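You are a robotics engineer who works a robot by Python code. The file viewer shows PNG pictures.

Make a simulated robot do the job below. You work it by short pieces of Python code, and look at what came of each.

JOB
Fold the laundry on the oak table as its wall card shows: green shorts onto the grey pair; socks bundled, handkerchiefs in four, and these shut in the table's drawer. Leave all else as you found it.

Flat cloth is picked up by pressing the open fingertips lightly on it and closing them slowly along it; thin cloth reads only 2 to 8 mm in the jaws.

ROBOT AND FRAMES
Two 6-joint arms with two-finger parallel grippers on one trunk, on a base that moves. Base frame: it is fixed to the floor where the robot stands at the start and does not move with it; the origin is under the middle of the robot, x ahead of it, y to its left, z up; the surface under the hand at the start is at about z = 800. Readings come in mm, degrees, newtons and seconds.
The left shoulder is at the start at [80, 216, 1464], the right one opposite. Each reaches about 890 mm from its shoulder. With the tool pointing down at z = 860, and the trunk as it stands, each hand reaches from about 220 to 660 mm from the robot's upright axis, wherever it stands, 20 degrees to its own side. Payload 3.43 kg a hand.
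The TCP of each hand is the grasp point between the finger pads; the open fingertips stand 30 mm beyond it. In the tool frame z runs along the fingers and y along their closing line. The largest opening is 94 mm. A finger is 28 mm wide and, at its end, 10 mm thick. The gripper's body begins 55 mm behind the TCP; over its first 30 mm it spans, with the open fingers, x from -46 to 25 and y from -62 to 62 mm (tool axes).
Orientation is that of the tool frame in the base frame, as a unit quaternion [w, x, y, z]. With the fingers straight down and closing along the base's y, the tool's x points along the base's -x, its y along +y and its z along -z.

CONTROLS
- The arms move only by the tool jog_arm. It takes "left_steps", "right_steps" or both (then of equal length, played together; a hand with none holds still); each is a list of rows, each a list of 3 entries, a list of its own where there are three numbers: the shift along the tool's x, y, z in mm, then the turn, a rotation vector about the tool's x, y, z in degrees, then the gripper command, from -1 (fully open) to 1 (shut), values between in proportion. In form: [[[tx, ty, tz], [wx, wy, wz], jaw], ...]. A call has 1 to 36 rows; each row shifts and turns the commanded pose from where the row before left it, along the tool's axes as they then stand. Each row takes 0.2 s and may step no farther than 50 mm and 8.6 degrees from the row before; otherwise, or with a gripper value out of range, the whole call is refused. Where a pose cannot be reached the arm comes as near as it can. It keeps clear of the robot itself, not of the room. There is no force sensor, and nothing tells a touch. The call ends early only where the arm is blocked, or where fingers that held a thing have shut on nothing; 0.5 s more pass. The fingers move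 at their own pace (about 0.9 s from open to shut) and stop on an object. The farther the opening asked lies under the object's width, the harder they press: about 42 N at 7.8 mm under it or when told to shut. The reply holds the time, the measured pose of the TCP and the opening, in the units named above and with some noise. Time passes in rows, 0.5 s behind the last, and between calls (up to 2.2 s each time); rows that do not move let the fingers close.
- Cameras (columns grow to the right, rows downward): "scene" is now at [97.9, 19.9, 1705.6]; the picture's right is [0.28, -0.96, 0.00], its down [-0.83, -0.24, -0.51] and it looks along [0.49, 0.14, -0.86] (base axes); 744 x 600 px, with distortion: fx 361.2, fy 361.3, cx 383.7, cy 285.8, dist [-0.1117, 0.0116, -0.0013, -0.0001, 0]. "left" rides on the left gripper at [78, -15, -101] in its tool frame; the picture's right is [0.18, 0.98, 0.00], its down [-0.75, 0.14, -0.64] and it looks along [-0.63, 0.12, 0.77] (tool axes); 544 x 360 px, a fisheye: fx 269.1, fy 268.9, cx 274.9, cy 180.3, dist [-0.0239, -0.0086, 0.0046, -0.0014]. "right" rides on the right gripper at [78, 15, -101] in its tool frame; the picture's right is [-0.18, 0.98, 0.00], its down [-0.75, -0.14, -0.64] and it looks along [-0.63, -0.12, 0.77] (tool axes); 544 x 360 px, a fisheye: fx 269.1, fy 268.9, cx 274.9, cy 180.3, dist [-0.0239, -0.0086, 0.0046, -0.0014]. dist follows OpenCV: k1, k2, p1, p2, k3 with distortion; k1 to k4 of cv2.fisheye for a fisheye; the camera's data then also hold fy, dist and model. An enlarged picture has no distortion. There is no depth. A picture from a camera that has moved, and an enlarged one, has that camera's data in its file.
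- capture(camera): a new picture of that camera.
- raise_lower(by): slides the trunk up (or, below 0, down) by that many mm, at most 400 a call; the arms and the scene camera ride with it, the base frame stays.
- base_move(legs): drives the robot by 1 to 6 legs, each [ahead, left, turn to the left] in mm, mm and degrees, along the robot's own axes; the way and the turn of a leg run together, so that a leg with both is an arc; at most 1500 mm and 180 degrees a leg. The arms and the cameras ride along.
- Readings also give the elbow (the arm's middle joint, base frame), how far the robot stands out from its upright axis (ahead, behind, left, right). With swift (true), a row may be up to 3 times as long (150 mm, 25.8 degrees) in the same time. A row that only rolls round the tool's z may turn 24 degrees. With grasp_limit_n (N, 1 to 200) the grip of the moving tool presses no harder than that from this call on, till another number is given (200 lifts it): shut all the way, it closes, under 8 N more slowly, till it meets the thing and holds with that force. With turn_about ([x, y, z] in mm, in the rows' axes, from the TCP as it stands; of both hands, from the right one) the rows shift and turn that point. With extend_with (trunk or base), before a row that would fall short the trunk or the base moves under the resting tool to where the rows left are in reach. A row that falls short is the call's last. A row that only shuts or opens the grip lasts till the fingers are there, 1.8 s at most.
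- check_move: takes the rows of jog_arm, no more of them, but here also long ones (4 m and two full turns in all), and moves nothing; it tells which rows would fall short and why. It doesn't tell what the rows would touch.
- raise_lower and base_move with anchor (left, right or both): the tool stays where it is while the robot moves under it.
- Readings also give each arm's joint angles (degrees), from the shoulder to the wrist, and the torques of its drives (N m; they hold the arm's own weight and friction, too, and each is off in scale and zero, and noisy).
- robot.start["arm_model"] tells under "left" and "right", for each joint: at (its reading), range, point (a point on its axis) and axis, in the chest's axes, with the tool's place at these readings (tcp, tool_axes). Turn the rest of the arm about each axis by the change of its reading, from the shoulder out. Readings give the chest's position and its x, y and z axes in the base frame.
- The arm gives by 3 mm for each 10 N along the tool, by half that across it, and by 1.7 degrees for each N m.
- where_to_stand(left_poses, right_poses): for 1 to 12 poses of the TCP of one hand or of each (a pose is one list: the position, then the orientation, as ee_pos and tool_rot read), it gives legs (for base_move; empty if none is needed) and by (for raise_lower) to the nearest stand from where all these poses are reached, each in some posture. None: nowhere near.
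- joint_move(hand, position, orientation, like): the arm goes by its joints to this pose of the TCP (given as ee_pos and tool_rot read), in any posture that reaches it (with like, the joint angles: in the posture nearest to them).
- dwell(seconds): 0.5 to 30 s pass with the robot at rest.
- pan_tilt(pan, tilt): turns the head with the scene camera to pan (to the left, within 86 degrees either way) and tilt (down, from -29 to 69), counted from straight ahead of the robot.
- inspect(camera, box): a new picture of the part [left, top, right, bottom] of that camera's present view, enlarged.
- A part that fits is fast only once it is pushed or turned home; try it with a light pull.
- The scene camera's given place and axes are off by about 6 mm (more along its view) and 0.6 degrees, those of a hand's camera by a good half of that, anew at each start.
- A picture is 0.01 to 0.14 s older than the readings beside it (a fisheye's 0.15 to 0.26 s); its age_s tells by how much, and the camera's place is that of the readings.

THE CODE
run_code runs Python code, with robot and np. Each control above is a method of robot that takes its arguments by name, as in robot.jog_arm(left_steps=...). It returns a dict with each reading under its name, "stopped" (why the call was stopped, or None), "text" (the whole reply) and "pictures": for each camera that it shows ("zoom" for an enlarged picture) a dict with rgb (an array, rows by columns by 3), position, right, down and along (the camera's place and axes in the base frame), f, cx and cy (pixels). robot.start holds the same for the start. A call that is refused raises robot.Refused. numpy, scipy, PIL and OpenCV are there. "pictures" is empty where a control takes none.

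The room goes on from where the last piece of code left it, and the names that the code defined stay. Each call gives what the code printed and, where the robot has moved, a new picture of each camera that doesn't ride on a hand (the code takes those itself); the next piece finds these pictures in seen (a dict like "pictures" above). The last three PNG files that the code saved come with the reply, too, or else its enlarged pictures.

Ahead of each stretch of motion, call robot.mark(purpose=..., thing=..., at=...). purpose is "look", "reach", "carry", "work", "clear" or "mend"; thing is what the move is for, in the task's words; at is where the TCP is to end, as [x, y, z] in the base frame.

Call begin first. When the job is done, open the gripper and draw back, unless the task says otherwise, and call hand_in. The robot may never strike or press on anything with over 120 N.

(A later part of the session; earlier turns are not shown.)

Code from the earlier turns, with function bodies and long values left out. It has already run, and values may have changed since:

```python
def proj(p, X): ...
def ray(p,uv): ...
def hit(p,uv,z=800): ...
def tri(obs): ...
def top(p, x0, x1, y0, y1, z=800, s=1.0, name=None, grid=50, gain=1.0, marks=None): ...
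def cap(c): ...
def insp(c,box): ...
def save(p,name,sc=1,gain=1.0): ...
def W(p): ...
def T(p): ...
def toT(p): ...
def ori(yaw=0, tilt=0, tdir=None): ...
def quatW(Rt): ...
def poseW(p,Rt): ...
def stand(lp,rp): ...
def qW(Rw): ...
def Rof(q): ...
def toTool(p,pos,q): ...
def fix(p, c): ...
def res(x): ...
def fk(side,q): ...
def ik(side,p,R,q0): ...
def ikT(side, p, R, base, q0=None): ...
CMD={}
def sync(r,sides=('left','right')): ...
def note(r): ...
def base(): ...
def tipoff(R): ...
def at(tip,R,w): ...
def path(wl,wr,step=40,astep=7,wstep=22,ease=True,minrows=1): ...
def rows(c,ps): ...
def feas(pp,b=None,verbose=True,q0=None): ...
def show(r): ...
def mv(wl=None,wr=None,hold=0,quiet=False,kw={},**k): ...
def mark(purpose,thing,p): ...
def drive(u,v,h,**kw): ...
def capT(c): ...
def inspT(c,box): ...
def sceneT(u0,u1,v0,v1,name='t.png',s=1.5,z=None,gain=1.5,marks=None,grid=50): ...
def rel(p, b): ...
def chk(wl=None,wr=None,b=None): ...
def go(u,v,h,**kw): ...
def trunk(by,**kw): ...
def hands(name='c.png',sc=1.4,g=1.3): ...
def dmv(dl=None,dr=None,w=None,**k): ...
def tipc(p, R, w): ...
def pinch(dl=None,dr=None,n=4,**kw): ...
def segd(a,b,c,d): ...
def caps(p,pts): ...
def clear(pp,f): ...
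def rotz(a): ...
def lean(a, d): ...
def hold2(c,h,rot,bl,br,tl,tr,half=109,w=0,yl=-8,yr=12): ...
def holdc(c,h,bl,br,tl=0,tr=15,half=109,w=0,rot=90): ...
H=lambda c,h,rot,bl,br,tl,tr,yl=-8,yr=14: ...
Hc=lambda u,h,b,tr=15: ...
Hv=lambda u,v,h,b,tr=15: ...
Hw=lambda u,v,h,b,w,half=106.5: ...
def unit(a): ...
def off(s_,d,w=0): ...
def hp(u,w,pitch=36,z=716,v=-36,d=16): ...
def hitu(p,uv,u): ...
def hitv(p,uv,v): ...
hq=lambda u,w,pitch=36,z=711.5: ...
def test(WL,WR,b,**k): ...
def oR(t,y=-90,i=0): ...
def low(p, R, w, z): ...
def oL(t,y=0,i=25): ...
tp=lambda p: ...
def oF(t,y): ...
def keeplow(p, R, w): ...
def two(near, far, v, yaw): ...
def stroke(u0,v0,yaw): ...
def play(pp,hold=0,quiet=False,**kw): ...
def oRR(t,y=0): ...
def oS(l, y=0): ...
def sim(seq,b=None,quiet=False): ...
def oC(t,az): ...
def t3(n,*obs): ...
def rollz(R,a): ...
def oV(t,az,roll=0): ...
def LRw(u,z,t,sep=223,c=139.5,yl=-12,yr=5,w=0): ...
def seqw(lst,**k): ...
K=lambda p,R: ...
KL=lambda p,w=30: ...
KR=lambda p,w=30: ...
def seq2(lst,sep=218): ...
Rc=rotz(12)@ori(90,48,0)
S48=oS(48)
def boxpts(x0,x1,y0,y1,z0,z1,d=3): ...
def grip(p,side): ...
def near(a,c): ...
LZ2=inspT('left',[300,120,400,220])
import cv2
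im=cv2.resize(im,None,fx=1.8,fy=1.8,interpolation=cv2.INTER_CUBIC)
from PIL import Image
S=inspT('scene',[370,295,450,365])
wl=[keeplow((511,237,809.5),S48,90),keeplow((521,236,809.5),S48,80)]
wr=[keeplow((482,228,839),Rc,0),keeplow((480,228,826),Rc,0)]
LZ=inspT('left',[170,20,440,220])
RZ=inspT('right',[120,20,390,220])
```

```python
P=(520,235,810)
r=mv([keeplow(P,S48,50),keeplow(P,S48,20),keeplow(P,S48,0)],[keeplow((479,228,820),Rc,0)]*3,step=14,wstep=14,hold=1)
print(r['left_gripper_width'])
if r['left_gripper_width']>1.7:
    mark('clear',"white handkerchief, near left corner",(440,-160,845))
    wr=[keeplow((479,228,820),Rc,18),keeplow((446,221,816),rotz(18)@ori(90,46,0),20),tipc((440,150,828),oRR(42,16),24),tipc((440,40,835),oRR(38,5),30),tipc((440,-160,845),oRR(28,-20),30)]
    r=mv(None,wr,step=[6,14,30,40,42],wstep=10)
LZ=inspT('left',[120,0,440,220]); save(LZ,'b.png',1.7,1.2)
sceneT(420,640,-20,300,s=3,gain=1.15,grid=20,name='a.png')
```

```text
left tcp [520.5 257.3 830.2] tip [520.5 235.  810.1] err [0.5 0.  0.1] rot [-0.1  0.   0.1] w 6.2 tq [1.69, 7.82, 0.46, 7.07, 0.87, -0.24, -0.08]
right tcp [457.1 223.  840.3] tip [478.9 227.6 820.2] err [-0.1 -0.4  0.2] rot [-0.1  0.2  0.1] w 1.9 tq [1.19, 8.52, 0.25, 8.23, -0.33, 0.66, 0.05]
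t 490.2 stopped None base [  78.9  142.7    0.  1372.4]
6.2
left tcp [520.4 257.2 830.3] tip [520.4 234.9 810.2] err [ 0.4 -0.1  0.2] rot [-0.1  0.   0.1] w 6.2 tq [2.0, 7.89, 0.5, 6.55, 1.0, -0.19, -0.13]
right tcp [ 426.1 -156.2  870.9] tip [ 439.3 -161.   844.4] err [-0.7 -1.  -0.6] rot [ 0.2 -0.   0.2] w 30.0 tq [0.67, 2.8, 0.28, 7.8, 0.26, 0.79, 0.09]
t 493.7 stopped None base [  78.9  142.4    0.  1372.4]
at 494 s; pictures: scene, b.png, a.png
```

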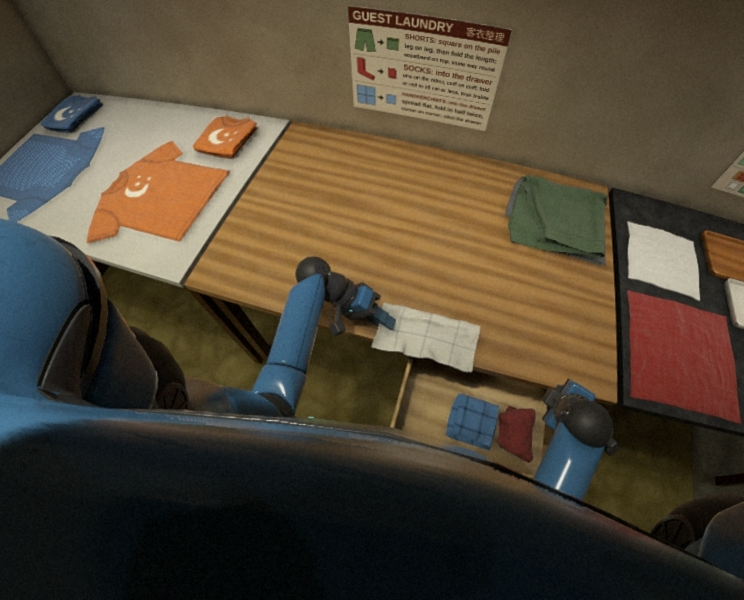

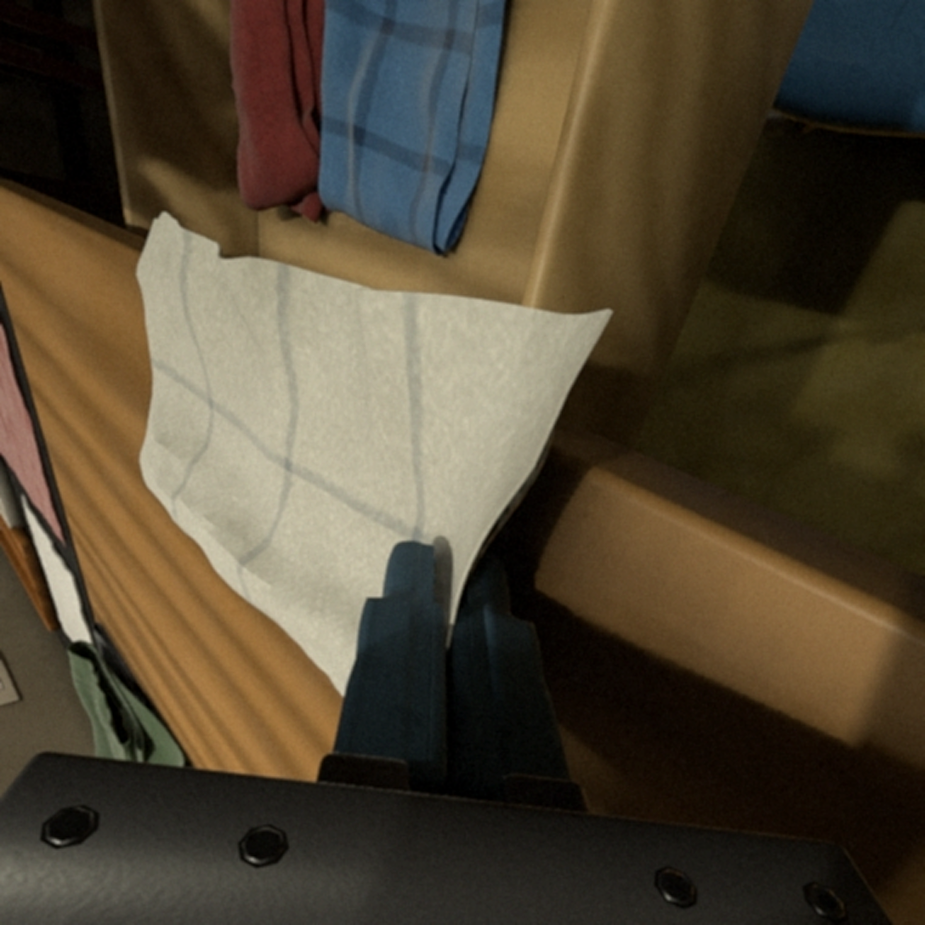

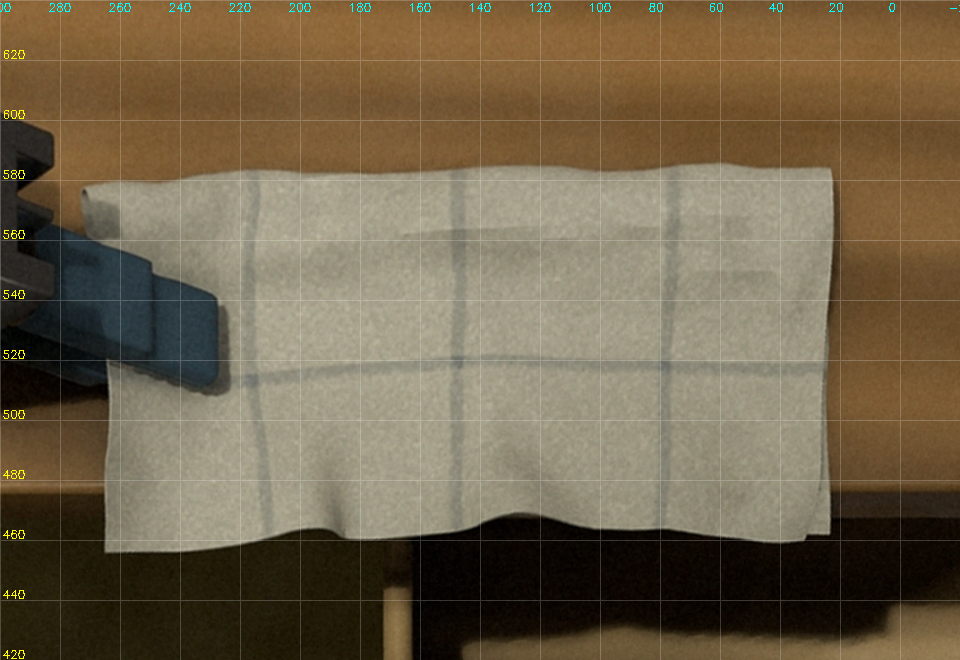

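```python
mark('work',"white handkerchief: second fold",(523,57,813))
prof=[(520,219,835,40),(520.5,193,863,24),(521,147,881,2),(522,106,871,-16),(522.5,77,856,-25),(523,60,842,-28)]
wl=[tipc((u,v,z),oS(l),0) for u,v,z,l in prof]
_=sim([(wl,None,dict(step=18))])
r=mv(wl,None,step=18)
LZ=inspT('left',[130,0,470,240]); save(LZ,'b.png',1.7,1.2)
RZ=inspT('right',[130,100,470,340]); save(RZ,'c.png',1.4,1.2)
sceneT(420,640,-60,200,s=3.5,gain=1.15,grid=20,name='a.png')
```

```text
left 16 err 1.6 bad [11] qmin [ -48.    1.   56.  -19. -115.   -4.] qmax [  7.  33. 106.  46. -96.  45.] dq 8.2 elbz 1011 camz 908
right 16 err 0.0 bad [] qmin [ 15. -28. 128.  -2. -72. -85.] qmax [ 15. -28. 128.  -2. -72. -85.] dq 0.0 elbz 1034 camz 961
clearance [308, 307, 305, 304, 293, 272, 250, 227, 204, 181, 159, 139, 123, 103, 87, 77] (1, 3)
every row is in reach [ 0  1  2  3  4  5  6  7  8  9 10 11 12 13 14 15]
left tcp [523.5  45.5 869.4] tip [523.5  59.5 842.9] err [ 0.5 -0.5  0.9] rot [-0.   0.2  0.1] w 6.2 tq [1.76, 15.96, 0.48, 6.71, -0.21, -0.55, -0.23]
right tcp [ 426.4 -155.9  870.9] tip [ 439.6 -160.7  844.4] err [-0.4 -0.7 -0.6] rot [ 0.1 -0.1  0.2] w 30.0 tq [1.48, 2.42, 0.23, 8.2, 0.34, 0.68, 0.03]
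t 497.8 stopped None base [  78.9  142.5    0.  1372.4]
at 498 s; pictures: scene, b.png, c.png, a.png
```

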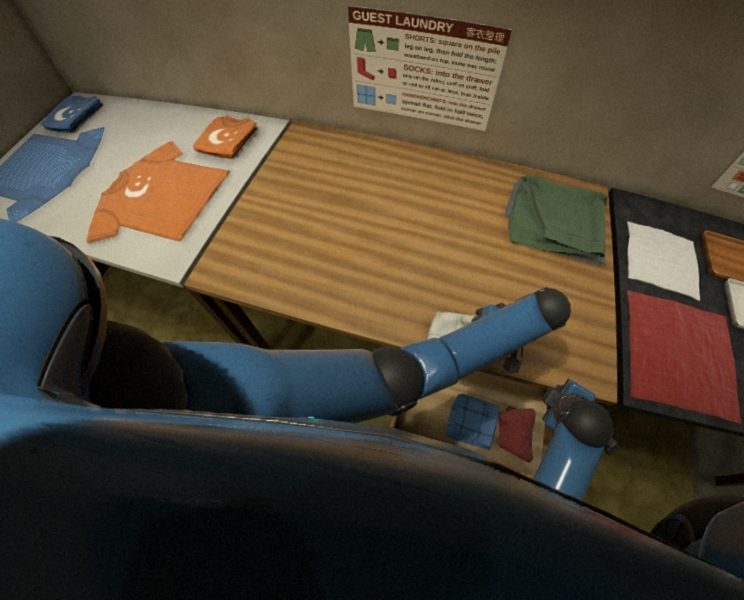

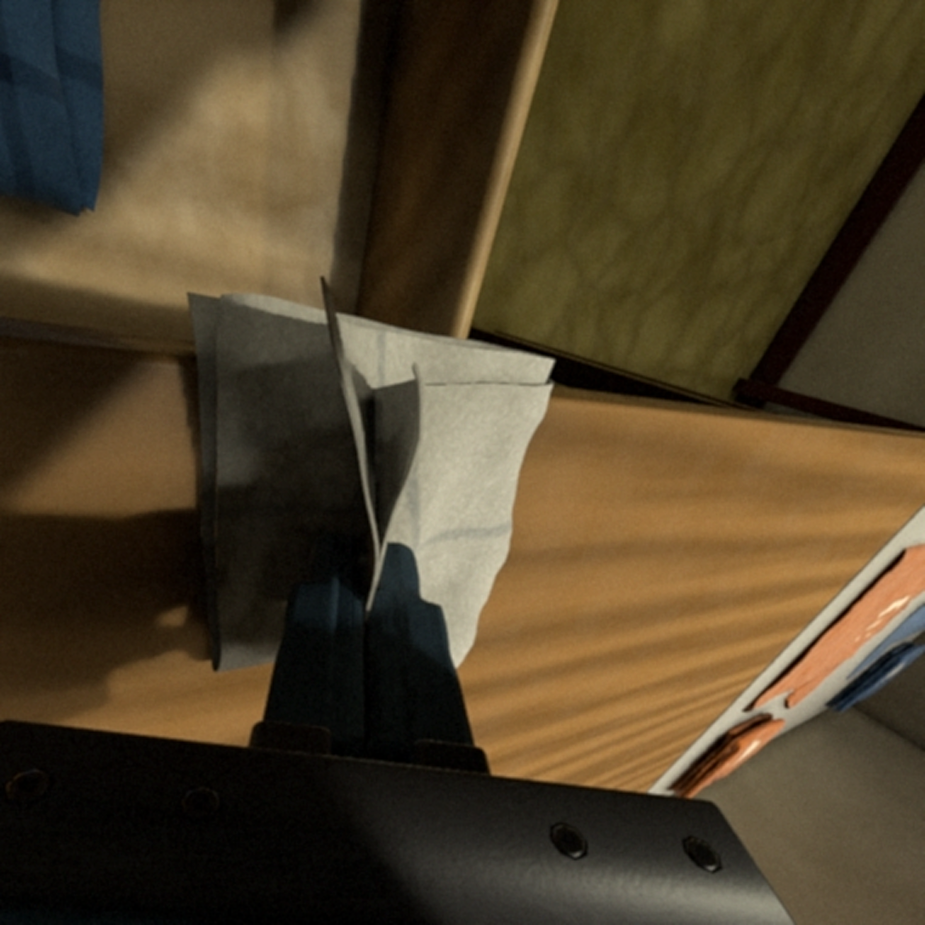

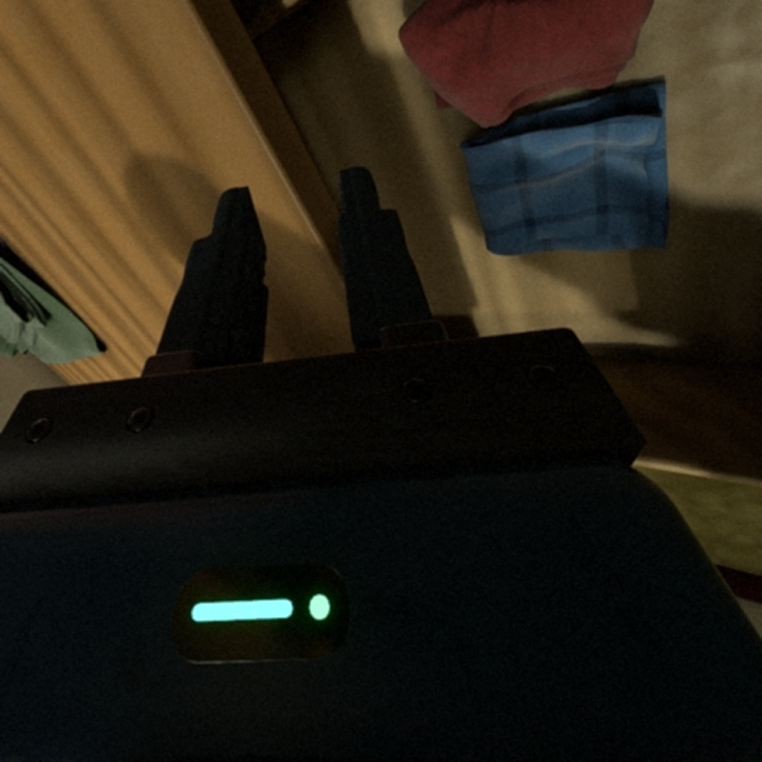

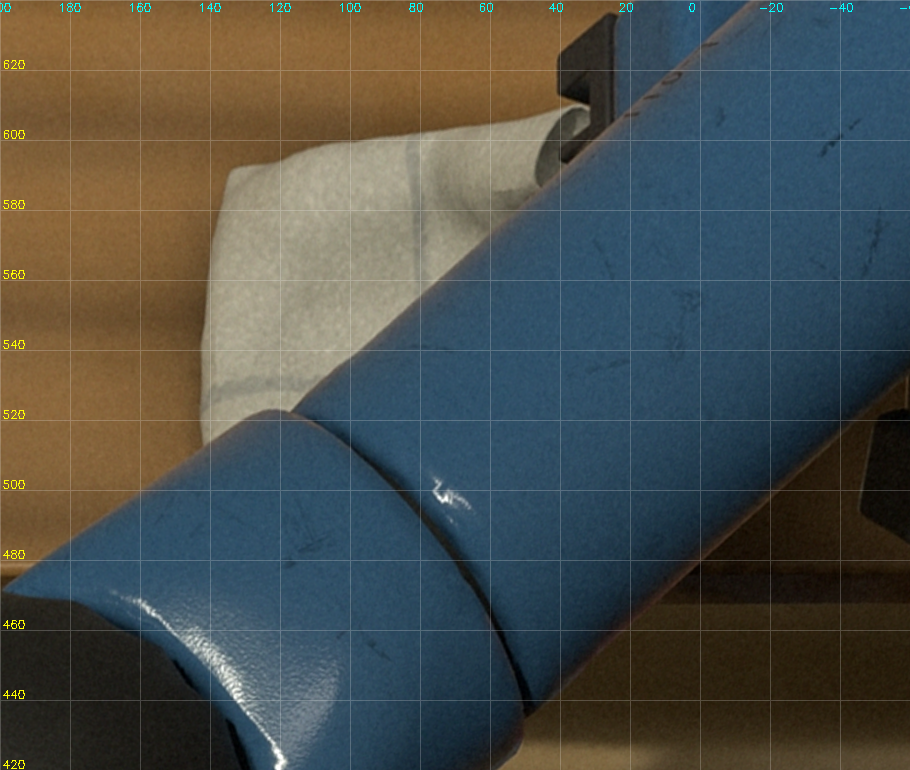

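```python
print(LZ['position'])
for n,px,zs in (('baseR',(188,292),(796,801)),('flapR',(222,295),(800,806)),('R edge mid',(200,500),(801,)),('R far',(215,668),(803,)),('inner corner',(322,277),(840,850,860,870)),('inner spine',(555,360),(805,815)),('top corner',(416,365),(840,850,860,870)),('top edge',(430,384),(830,845)),('top spine',(552,384),(805,815)),('edge at pad',(368,612),(865,870))):
    print(n,[np.round(hit(LZ,np.array([px])/1.7,z)[0],0).tolist() for z in zs])
```

```text
[449.9812212  -11.24778796 948.17054259]
baseR [[464.0, 22.0, 796.0], [463.0, 21.0, 801.0]]
flapR [[463.0, 30.0, 800.0], [462.0, 28.0, 806.0]]
R edge mid [[516.0, 23.0, 801.0]]
R far [[586.0, 26.0, 803.0]]
inner corner [[454.0, 38.0, 840.0], [453.0, 34.0, 850.0], [453.0, 29.0, 860.0], [453.0, 25.0, 870.0]]
inner spine [[464.0, 149.0, 805.0], [463.0, 138.0, 815.0]]
top corner [[466.0, 65.0, 840.0], [465.0, 58.0, 850.0], [463.0, 51.0, 860.0], [462.0, 44.0, 870.0]]
top edge [[472.0, 78.0, 830.0], [469.0, 66.0, 845.0]]
top spine [[472.0, 152.0, 805.0], [470.0, 141.0, 815.0]]
edge at pad [[518.0, 50.0, 865.0], [514.0, 46.0, 870.0]]
at 498 s; pictures: none, as the robot has not moved
```

```python
S=oS(-34)
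r=mv([tipc((524,56,822),oS(-32),0),tipc((524,54,813),S,0)],None,step=11,quiet=True)
mark('clear',"white handkerchief: let go of the second fold",(528,10,850))
wl=[keeplow((524,53,812),S,28),keeplow((524,33,812.5),oS(-30),32),keeplow((524,10,815),oS(-24),36),keeplow((528,8,852),oS(-12),40)]
_=sim([(wl,None,dict(step=[6,12,12,18],wstep=11))])
r=mv(wl,None,step=[6,12,12,18],wstep=11)
LZ=inspT('left',[200,0,520,260]); save(LZ,'b.png',1.7,1.2)
```

```text
left 9 err 0.0 bad [] qmin [ -50.   29.   35.  -22. -107.   44.] qmax [ -46.   41.   69.   -9. -102.   50.] dq 10.5 elbz 1075 camz 923
right 9 err 0.0 bad [] qmin [ 15. -28. 128.  -2. -72. -85.] qmax [ 15. -28. 128.  -2. -72. -85.] dq 0.0 elbz 1034 camz 961
clearance [45, 49, 50, 52, 53, 57, 65, 76, 85] (1, 3)
every row is in reach [0 1 2 3 4 5 6 7 8]
left tcp [528.4  21.4 886.6] tip [528.4  27.6 857.3] err [0.4 0.1 1.1] rot [-0.4  0.1 -0. ] w 40.2 tq [2.41, 15.75, 0.57, 6.58, 0.02, -0.26, -0.18]
right tcp [ 426.3 -155.9  871. ] tip [ 439.5 -160.7  844.5] err [-0.5 -0.7 -0.5] rot [ 0.1 -0.1  0.2] w 30.0 tq [0.88, 2.21, 0.02, 8.28, 0.25, 0.73, 0.11]
t 501.5 stopped None base [  78.8  142.7    0.  1372.4]
at 501 s; pictures: scene, b.png
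```

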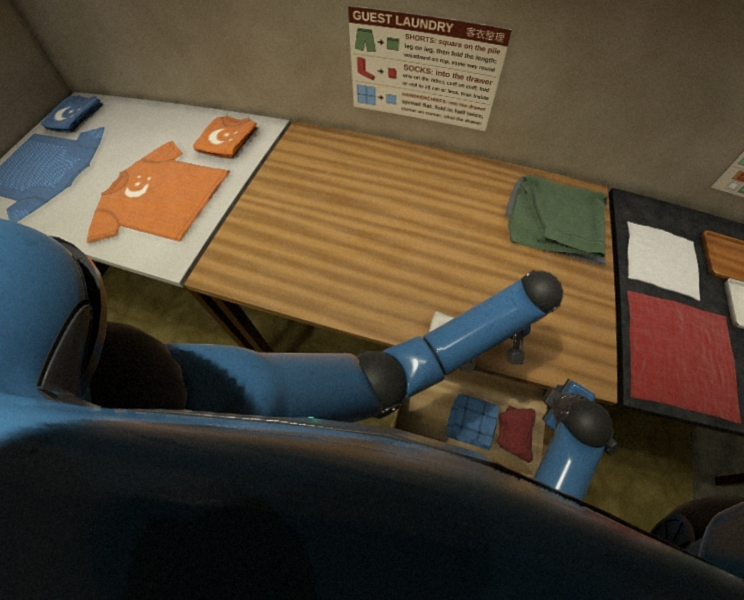

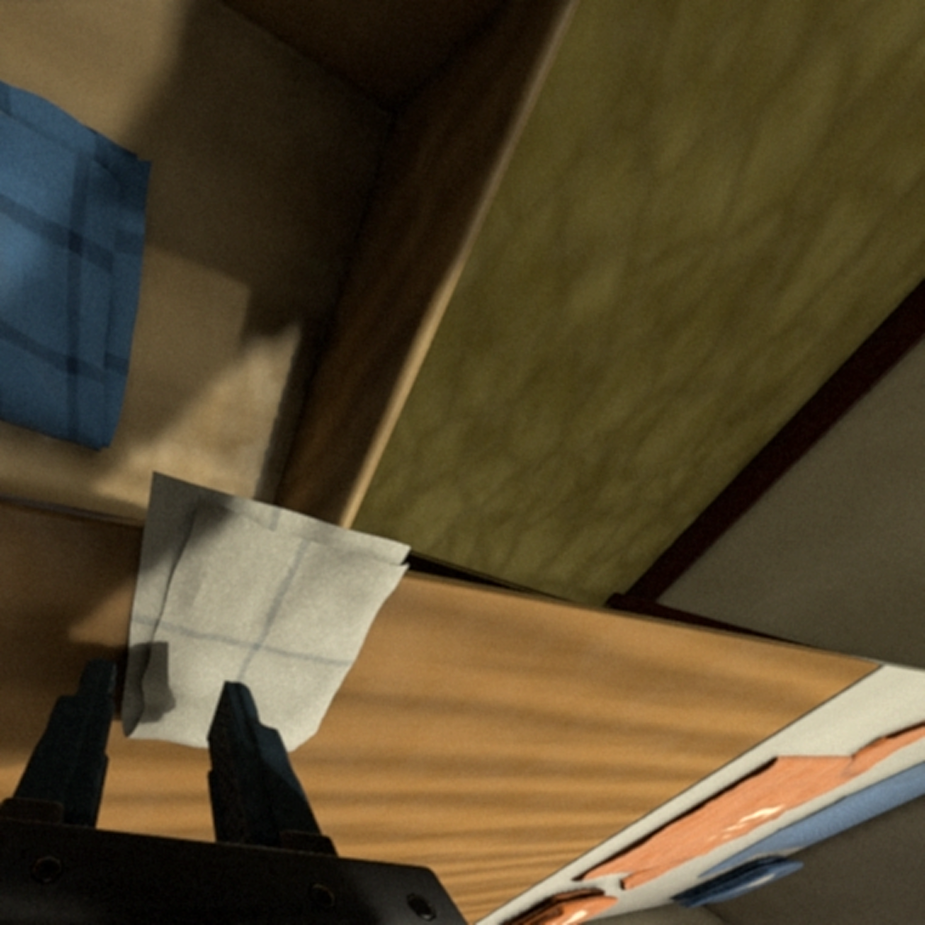

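```python
LZ=inspT('left',[225,115,365,235]); save(LZ,'b.png',1.8,1.5)
```

```text
at 501 s; pictures: b.png
```

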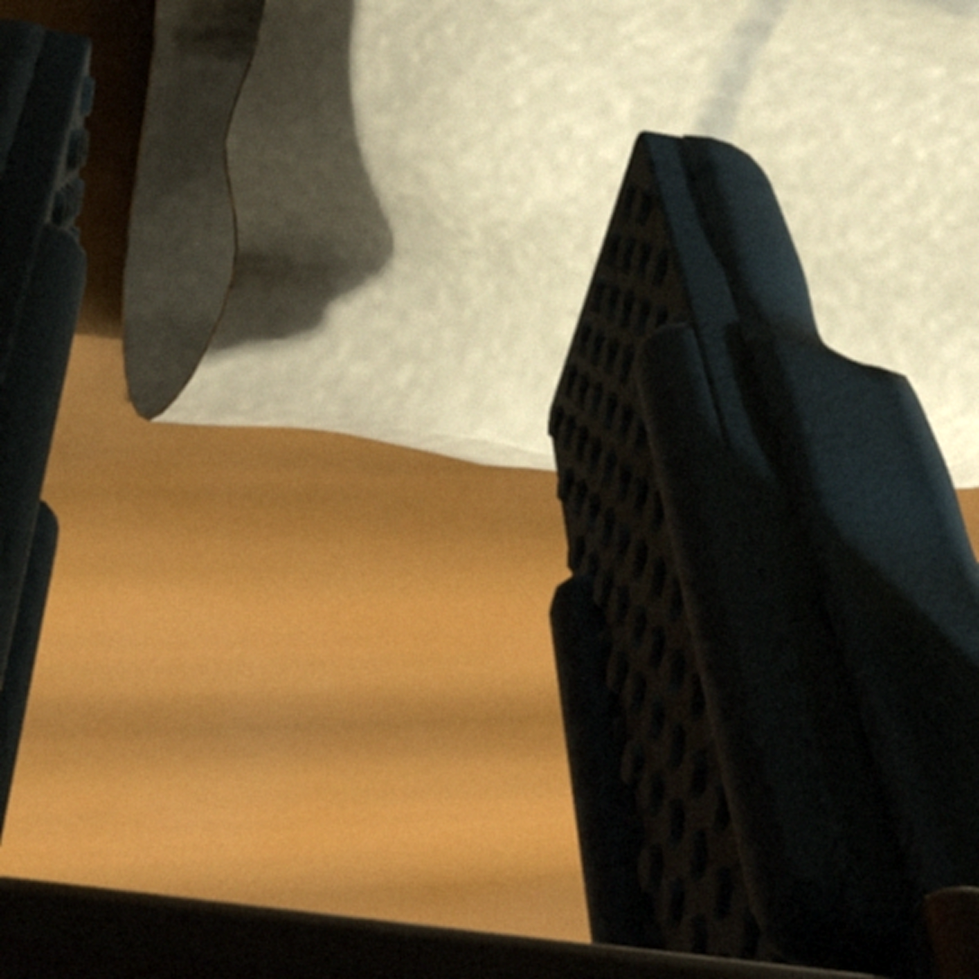

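```python
Rp=ori(-90,0)
wlA=[tipc((527,85,860),lean(5,0)@ori(-50,0),48),tipc((525,131,842),lean(1,0)@ori(-88,0),50),tipc((524,132,804),Rp,50)]
wlB=[tipc((524,133,835),lean(2,0)@Rp,50),tipc((545,230,880),lean(12,0)@ori(-80,0),45),tipc((570,340,890),lean(18,0)@ori(-60,0),40)]
wrB=[CMD['right'],tipc((436,-60,825),oRR(40,-6),36),keeplow((432,72,780),rotz(8)@ori(90,50,0),44)]
_=sim([(wlA,None,dict(step=[26,22,13],astep=8)),(wlB,wrB,dict(step=[16,36,36]))])
mark('work',"white handkerchief: press the crease",(524,132,804))
r=mv(wlA,None,step=[26,22,13],astep=8)
mark('reach',"white handkerchief, near edge",(485,85,811))
r=mv(wlB,wrB,step=[16,36,36])
RZ=inspT('right',[130,20,390,240]); save(RZ,'c.png',1.6,1.2)
Z=sceneT(420,640,-40,200,s=3.6,z=808,gain=1.15,grid=20,name='a.png')
```

```text
left 26 err 0.0 bad [] qmin [ -45.   -0.   72.   -9. -107.  -60.] qmax [ -3.  28. 116.   0. -98.  40.] dq 8.8 elbz 1010 camz 935
right 26 err 0.0 bad [] qmin [-48. -36. 109. -43. -72. -87.] qmax [ 16. -28. 128.  -1. -47. -29.] dq 13.1 elbz 1034 camz 881
clearance [87, 90, 95, 102, 112, 123, 135, 147, 160, 174, 187, 197, 200, 202, 204, 205, 204, 203, 203, 207, 208, 208, 208, 208, 206, 205] (3, 3)
every row is in reach [ 0  1  2  3  4  5  6  7  8  9 10 11 12 13 14 15 16 17 18 19 20 21 22 23
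 24 25]
left tcp [524.6 131.8 834.5] tip [524.6 131.8 804.5] err [ 0.6 -0.2  0.5] rot [-0.1 -0.1  0.2] w 48.3 tq [1.51, 10.29, 0.8, 6.98, 0.11, -0.03, -0.12]
right tcp [ 426.2 -155.9  870.9] tip [ 439.4 -160.7  844.4] err [-0.6 -0.7 -0.6] rot [ 0.1 -0.1  0.2] w 30.0 tq [1.14, 2.38, 0.18, 8.09, 0.33, 0.72, 0.0]
t 505.1 stopped None base [  78.6  142.5    0.  1372.4]
left tcp [560.7 339.8 918.7] tip [563.3 352.  888. ] err [-0.  -0.2  0.2] rot [-0.   0.1  0.3] w 39.2 tq [1.54, 8.1, 0.71, 6.94, 0.0, 0.17, -0.12]
right tcp [422.8  70.5 816.1] tip [445.5  73.7 796.8] err [-0.5 -0.2 -0. ] rot [-0.2  0.  -0.2] w 44.0 tq [1.72, 1.17, 0.18, 8.14, -0.16, 0.67, -0.01]
t 507.8 stopped None base [  78.6  142.4    0.  1372.4]
at 508 s; pictures: scene, c.png, a.png
```

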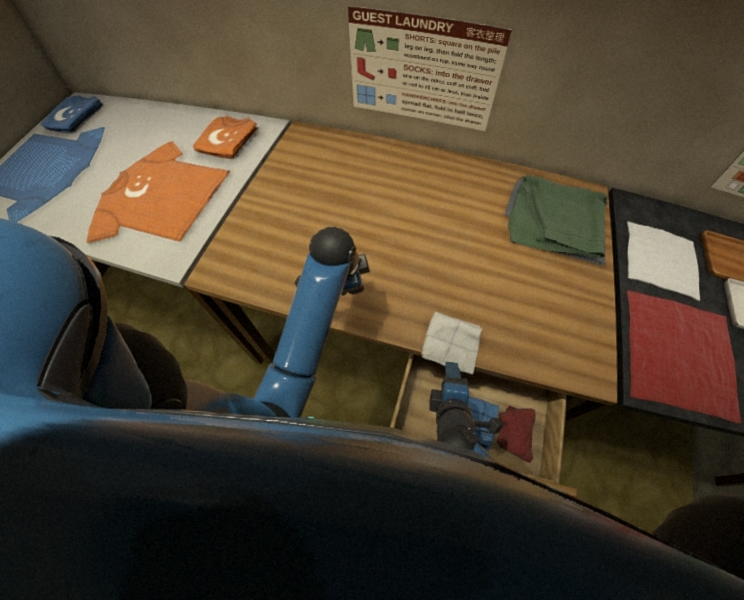

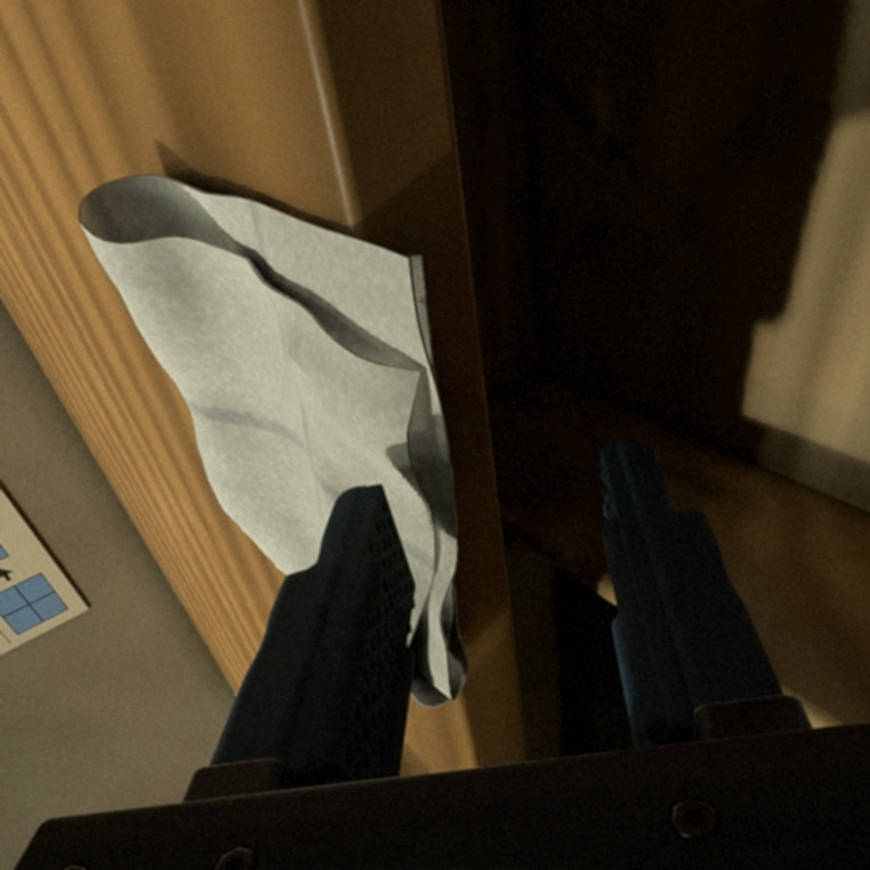

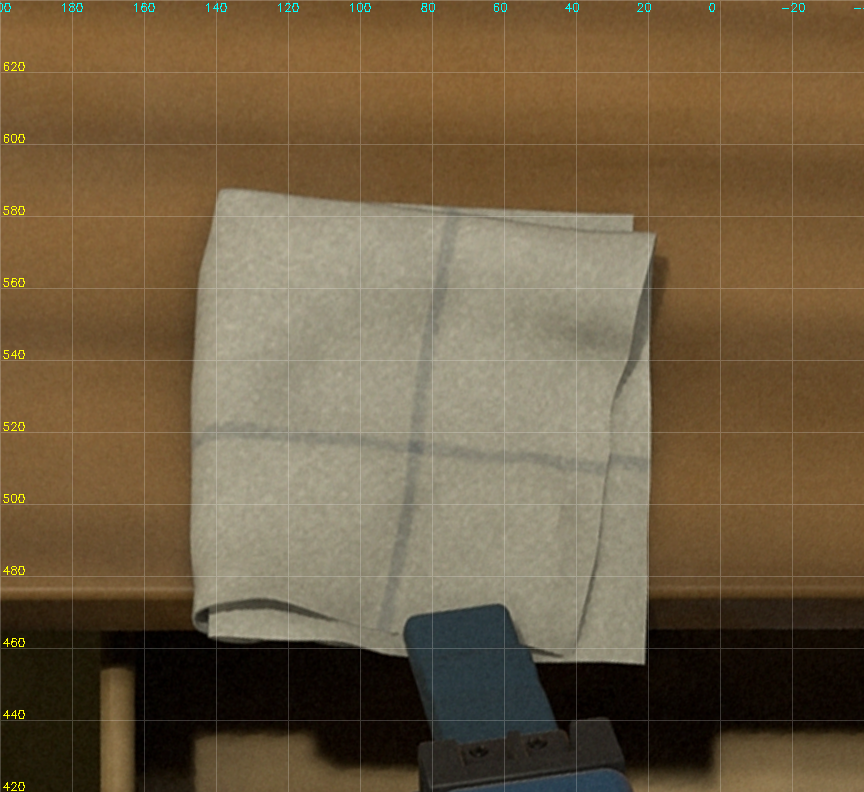

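```python
Rc=rotz(2)@ori(90,52,0)
wr=[keeplow((434,76,781),Rc,66),keeplow((462,81,783),Rc,66),keeplow((472.5,82,793),Rc,58),keeplow((473,82,804),Rc,44),keeplow((476,82,810),Rc,34),keeplow((485,82,811),Rc,24),keeplow((485,82,811),Rc,0)]
_=sim([(None,wr,dict(step=[10,14,9,8,6,6,6],wstep=12))])
r=mv(None,wr,step=[10,14,9,8,6,6,6],wstep=12,hold=1)
RZ=inspT('right',[130,20,390,240]); save(RZ,'c.png',1.6,1.2)
Z=sceneT(420,640,-40,200,s=3.2,z=808,gain=1.15,grid=20,name='a.png')
Z=sceneT(280,540,-240,200,s=2.2,z=636,gain=1.8,grid=20,name='b.png')
```

```text
left 12 err 0.0 bad [] qmin [ -3.  -0. 115.  -1. -98. -57.] qmax [ -3.  -0. 115.  -1. -98. -57.] dq 0.0 elbz 1010 camz 1003
right 12 err 0.0 bad [] qmin [-52. -28. 107. -48. -54. -30.] qmax [-45. -22. 110. -43. -49. -21.] dq 4.3 elbz 1023 camz 884
clearance [203, 197, 191, 183, 177, 173, 173, 173, 172, 173, 175, 177] (3, 3)
every row is in reach [ 0  1  2  3  4  5  6  7  8  9 10 11]
left tcp [560.9 339.8 918.6] tip [563.5 351.9 887.9] err [ 0.2 -0.2  0.1] rot [-0.   0.1  0.3] w 39.2 tq [1.82, 7.26, 0.58, 7.25, 0.07, 0.29, -0.15]
right tcp [461.   81.3 829.6] tip [484.7  82.1 811.1] err [-0.3  0.1  0.1] rot [-0.1 -0.  -0. ] w 3.0 tq [1.11, 3.37, 0.26, 8.09, -0.26, 0.45, 0.07]
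t 510.5 stopped None base [  78.7  142.6    0.  1372.4]
at 511 s; pictures: scene, c.png, a.png, b.png
```

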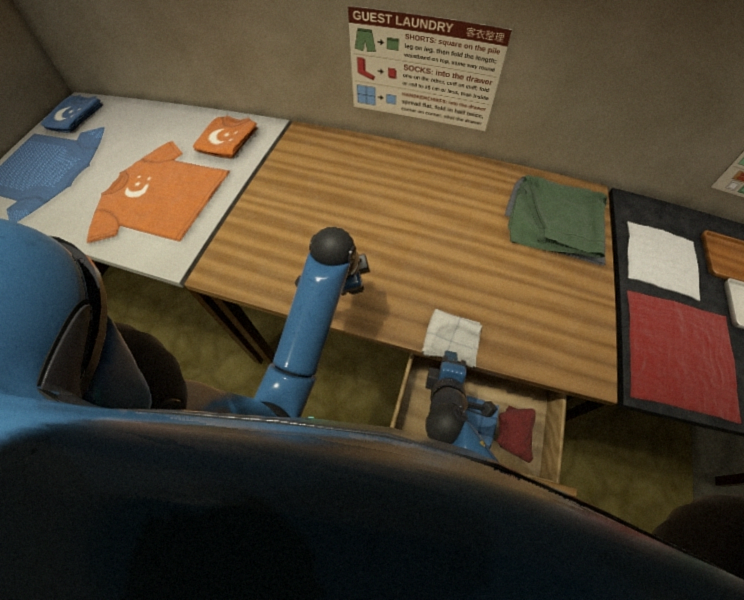

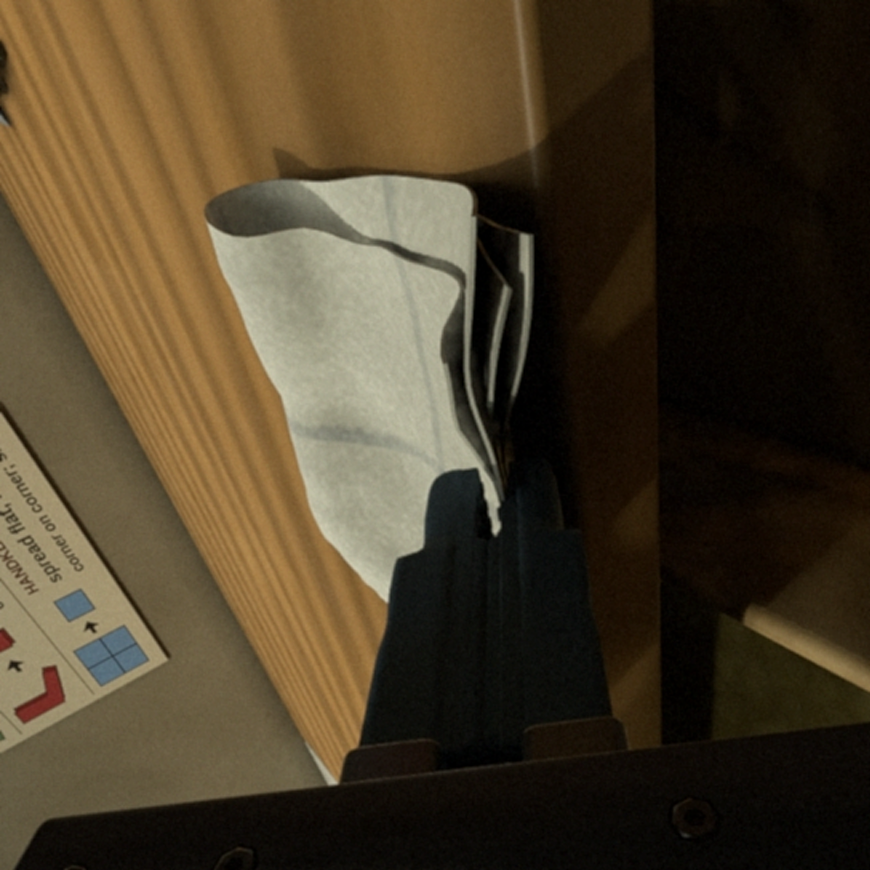

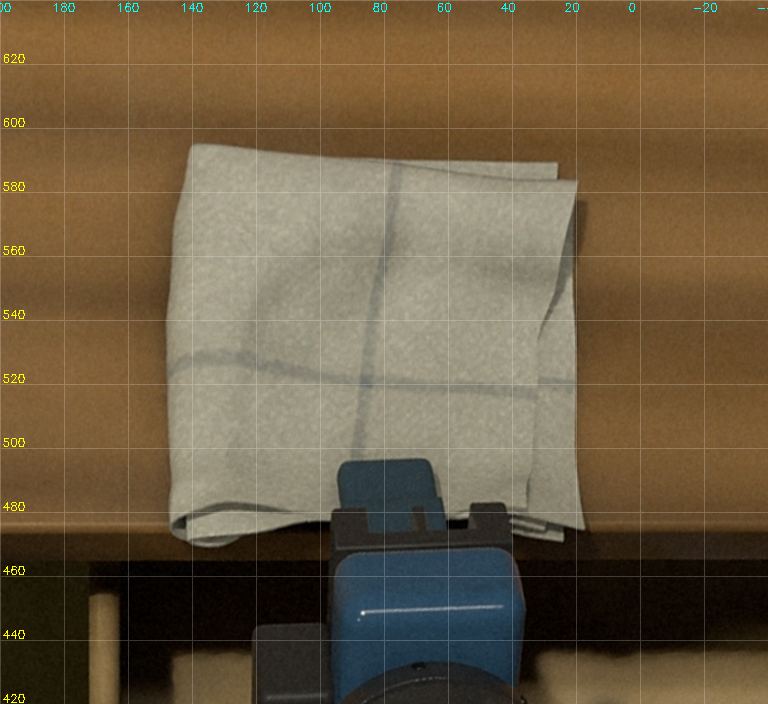

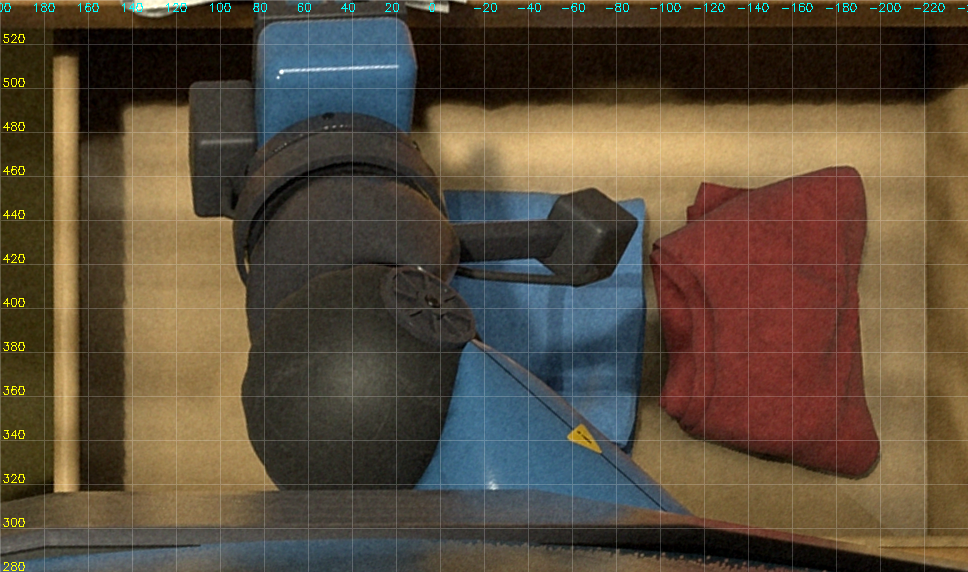

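```python
wr=[tipc((472,80,850),oC(48,6),0),tipc((425,55,878),oC(42,32),0),tipc((375,35,855),oC(36,68),0),tipc((362,55,800),oC(32,88),0),tipc((362,88,752),oC(32,90),0)]
wr2=[tipc((362,112,733),oC(35,90),0),tipc((362,95,712),oC(39,90),0),tipc((362,68,680),oC(41,90),0),tipc((362,52,650),oC(42,90),0)]
pp,f=sim([(None,wr,dict(step=26)),(None,wr2,dict(step=16))])
def boxd(P,lo,hi):
    return np.linalg.norm(np.maximum(np.maximum(np.array(lo)-P,P-np.array(hi)),0),axis=1).min()
OB={'table':((477,-320,772),(1200,800,800)),'front':((258,-250,620),(287,193,770)),'lwall':((276,162,620),(620,175,730)),'rwall':((276,-236,620),(620,-223,730)),'socks':((322,-200,630),(465,-95,670))}
for n,(lo,hi) in OB.items(): print(n,[int(boxd(grip(p,'right'),lo,hi)) for p in pp['right']])
print(np.round(f['right'][2][-1]))
```

```text
left 27 err 0.0 bad [] qmin [ -3.  -0. 116.  -1. -98. -57.] qmax [ -3.  -0. 116.  -1. -98. -57.] dq 0.0 elbz 1010 camz 1003
right 27 err 66.2 bad [13, 14, 15, 16, 17, 18, 19, 20, 21, 22, 23, 24, 25, 26] qmin [ -46.  -36.   87.  -41.  -90. -172.] qmax [  7. -19. 132.  35. -52. -32.] dq 18.3 elbz 1018 camz 747
clearance [174, 175, 183, 197, 212, 225, 235, 245, 254, 260, 263, 264, 260, 255, 250, 244, 241, 236, 234, 241, 258, 273, 287, 301, 306, 310, 312] (3, 3)
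right hand would fall short: row 14, 21, 22, 23, 24, 25, 26, 27 (row 14: joint 6 at its end (1 is at the shoulder); short by 16.0 mm and 5.0 degrees; another posture of the arm reaches the last pose; with extend_with the robot looks for a place from which the rows are in reach) [ 0  1  2  3  4  5  6  7  8  9 10 11 12 13 14 15 16 17 18 19 20 21 22 23
 24 25 26]
table [17, 41, 55, 68, 80, 87, 92, 96, 99, 102, 104, 103, 100, 94, 74, 52, 42, 36, 26, 17, 15, 15, 15, 15, 15, 15, 15]
front [102, 117, 121, 125, 129, 132, 131, 129, 126, 119, 109, 98, 81, 67, 59, 42, 35, 32, 29, 28, 28, 28, 28, 28, 28, 28, 28]
lwall [108, 129, 142, 155, 166, 172, 175, 177, 178, 178, 175, 166, 148, 127, 107, 83, 70, 60, 45, 43, 54, 65, 75, 84, 92, 99, 102]
rwall [247, 259, 261, 260, 258, 256, 253, 245, 236, 228, 222, 217, 212, 209, 209, 212, 215, 221, 227, 221, 200, 181, 164, 148, 133, 120, 114]
socks [217, 234, 239, 241, 242, 241, 238, 233, 227, 221, 215, 208, 196, 180, 165, 152, 148, 149, 148, 138, 119, 102, 86, 71, 56, 41, 33]
[[ 158.  -73. 1474.]
 [ 158.  -73. 1373.]
 [  77.  -89. 1018.]
 [ 156.  -74.  945.]
 [ 352.  -36.  864.]
 [ 355.   -3.  803.]]
at 511 s; pictures: scene
```

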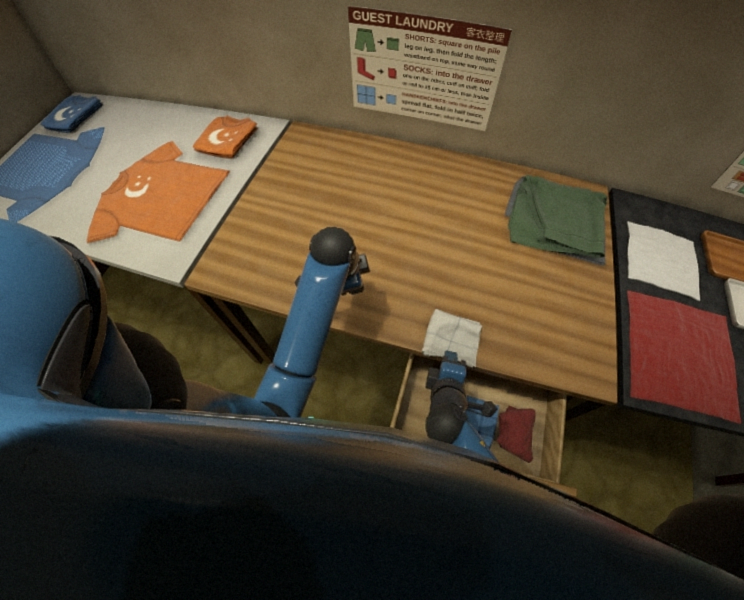

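```python
wr=[tipc((470,84,850),oC(47,2),0),tipc((425,87,880),oC(37,1),0),tipc((398,89,850),oC(31,0),0),tipc((402,90,795),oC(33,0),0),tipc((438,90,755),oC(42,0),0)]
wr2=[tipc((472,90,728),oC(46,0),0),tipc((466,90,700),oC(44,0),0),tipc((452,90,668),oC(40,0),0),tipc((444,90,642),oC(36,0),0)]
wr3=[keeplow((444,90,642),oC(36,0),24),keeplow((424,90,644),oC(30,0),26),keeplow((412,90,660),oC(26,0),28),keeplow((405,80,730),oC(22,0),30)]
pp,f=sim([(None,wr,dict(step=26)),(None,wr2,dict(step=16)),(None,wr3,dict(step=16))])
def grip2(p,side):
    return np.vstack([grip(p,side),boxpts(-45,45,-48,48,-240,-170,6)@p[1].T+p[0]])
for n,(lo,hi) in OB.items(): print(n,[int(boxd(grip2(p,'right'),lo,hi)) for p in pp['right']])
```

```text
left 30 err 0.0 bad [] qmin [ -3.  -0. 116.  -1. -98. -57.] qmax [ -3.  -0. 116.  -1. -98. -57.] dq 0.0 elbz 1010 camz 1003
right 30 err 0.0 bad [] qmin [-55. -25.  76. -45. -82. -45.] qmax [-42. -13. 128. -15. -44. -16.] dq 8.5 elbz 1011 camz 748
clearance [173, 169, 168, 168, 165, 162, 162, 164, 170, 178, 182, 185, 191, 197, 203, 209, 214, 217, 222, 227, 230, 231, 228, 219, 209, 202, 196, 191, 188, 187] (1, 1)
every row is in reach [ 0  1  2  3  4  5  6  7  8  9 10 11 12 13 14 15 16 17 18 19 20 21 22 23
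 24 25 26 27 28 29]
table [15, 38, 62, 87, 96, 89, 76, 67, 60, 42, 33, 26, 17, 15, 24, 26, 26, 30, 32, 37, 41, 33, 29, 35, 34, 34, 34, 36, 39, 37]
front [102, 117, 129, 142, 140, 121, 97, 71, 48, 40, 40, 43, 52, 58, 49, 39, 30, 21, 14, 9, 5, 12, 21, 25, 31, 30, 30, 37, 43, 47]
lwall [106, 125, 141, 154, 150, 129, 108, 87, 73, 63, 53, 49, 40, 32, 26, 25, 26, 26, 25, 25, 25, 25, 25, 26, 26, 26, 33, 46, 62, 68]
rwall [248, 266, 285, 304, 308, 297, 281, 265, 250, 238, 233, 231, 227, 223, 219, 216, 215, 213, 213, 213, 213, 213, 213, 213, 215, 218, 220, 223, 227, 230]
socks [218, 234, 249, 262, 260, 243, 227, 212, 200, 186, 176, 172, 162, 152, 142, 132, 123, 116, 109, 102, 99, 101, 106, 113, 127, 138, 150, 163, 169, 170]
at 511 s; pictures: scene
```

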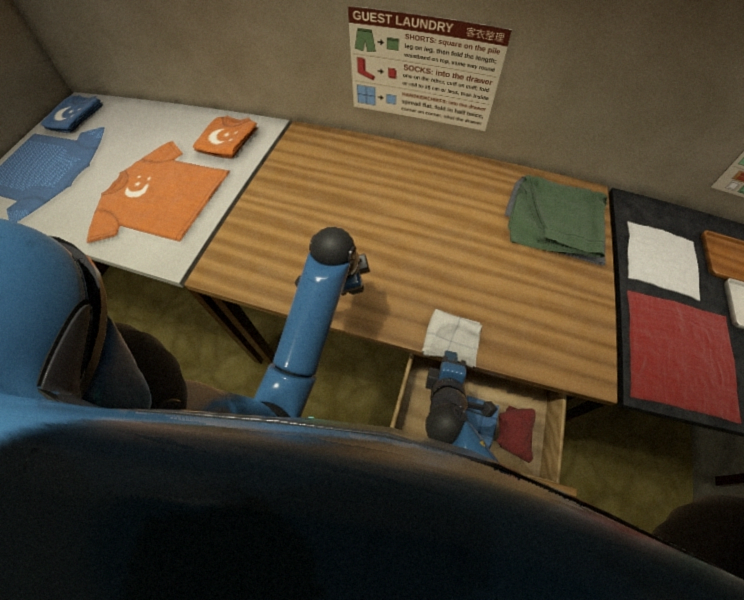

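```python
mark('carry',"white handkerchief into the drawer",(452,90,642))
r=mv(None,wr,step=24)
RZ=inspT('right',[130,0,410,260]); save(RZ,'c.png',1.7,1.6)
S=inspT('scene',[390,320,530,460]); save(S,'a.png',1.1,1.6)
```

```text
left tcp [560.8 339.8 918.7] tip [563.4 351.9 888. ] err [ 0.1 -0.2  0.2] rot [-0.   0.1  0.3] w 39.2 tq [1.49, 7.28, 0.45, 7.07, 0.08, 0.27, -0.14]
right tcp [417.6  89.6 777.5] tip [437.7  89.6 755.2] err [-0.3 -0.4  0.2] rot [0.  0.  0.1] w 3.0 tq [1.69, 3.95, 0.4, 8.09, -0.21, 0.35, 0.02]
t 513.5 stopped None base [  78.7  142.5    0.  1372.4]
at 515 s; pictures: scene, c.png, a.png
```

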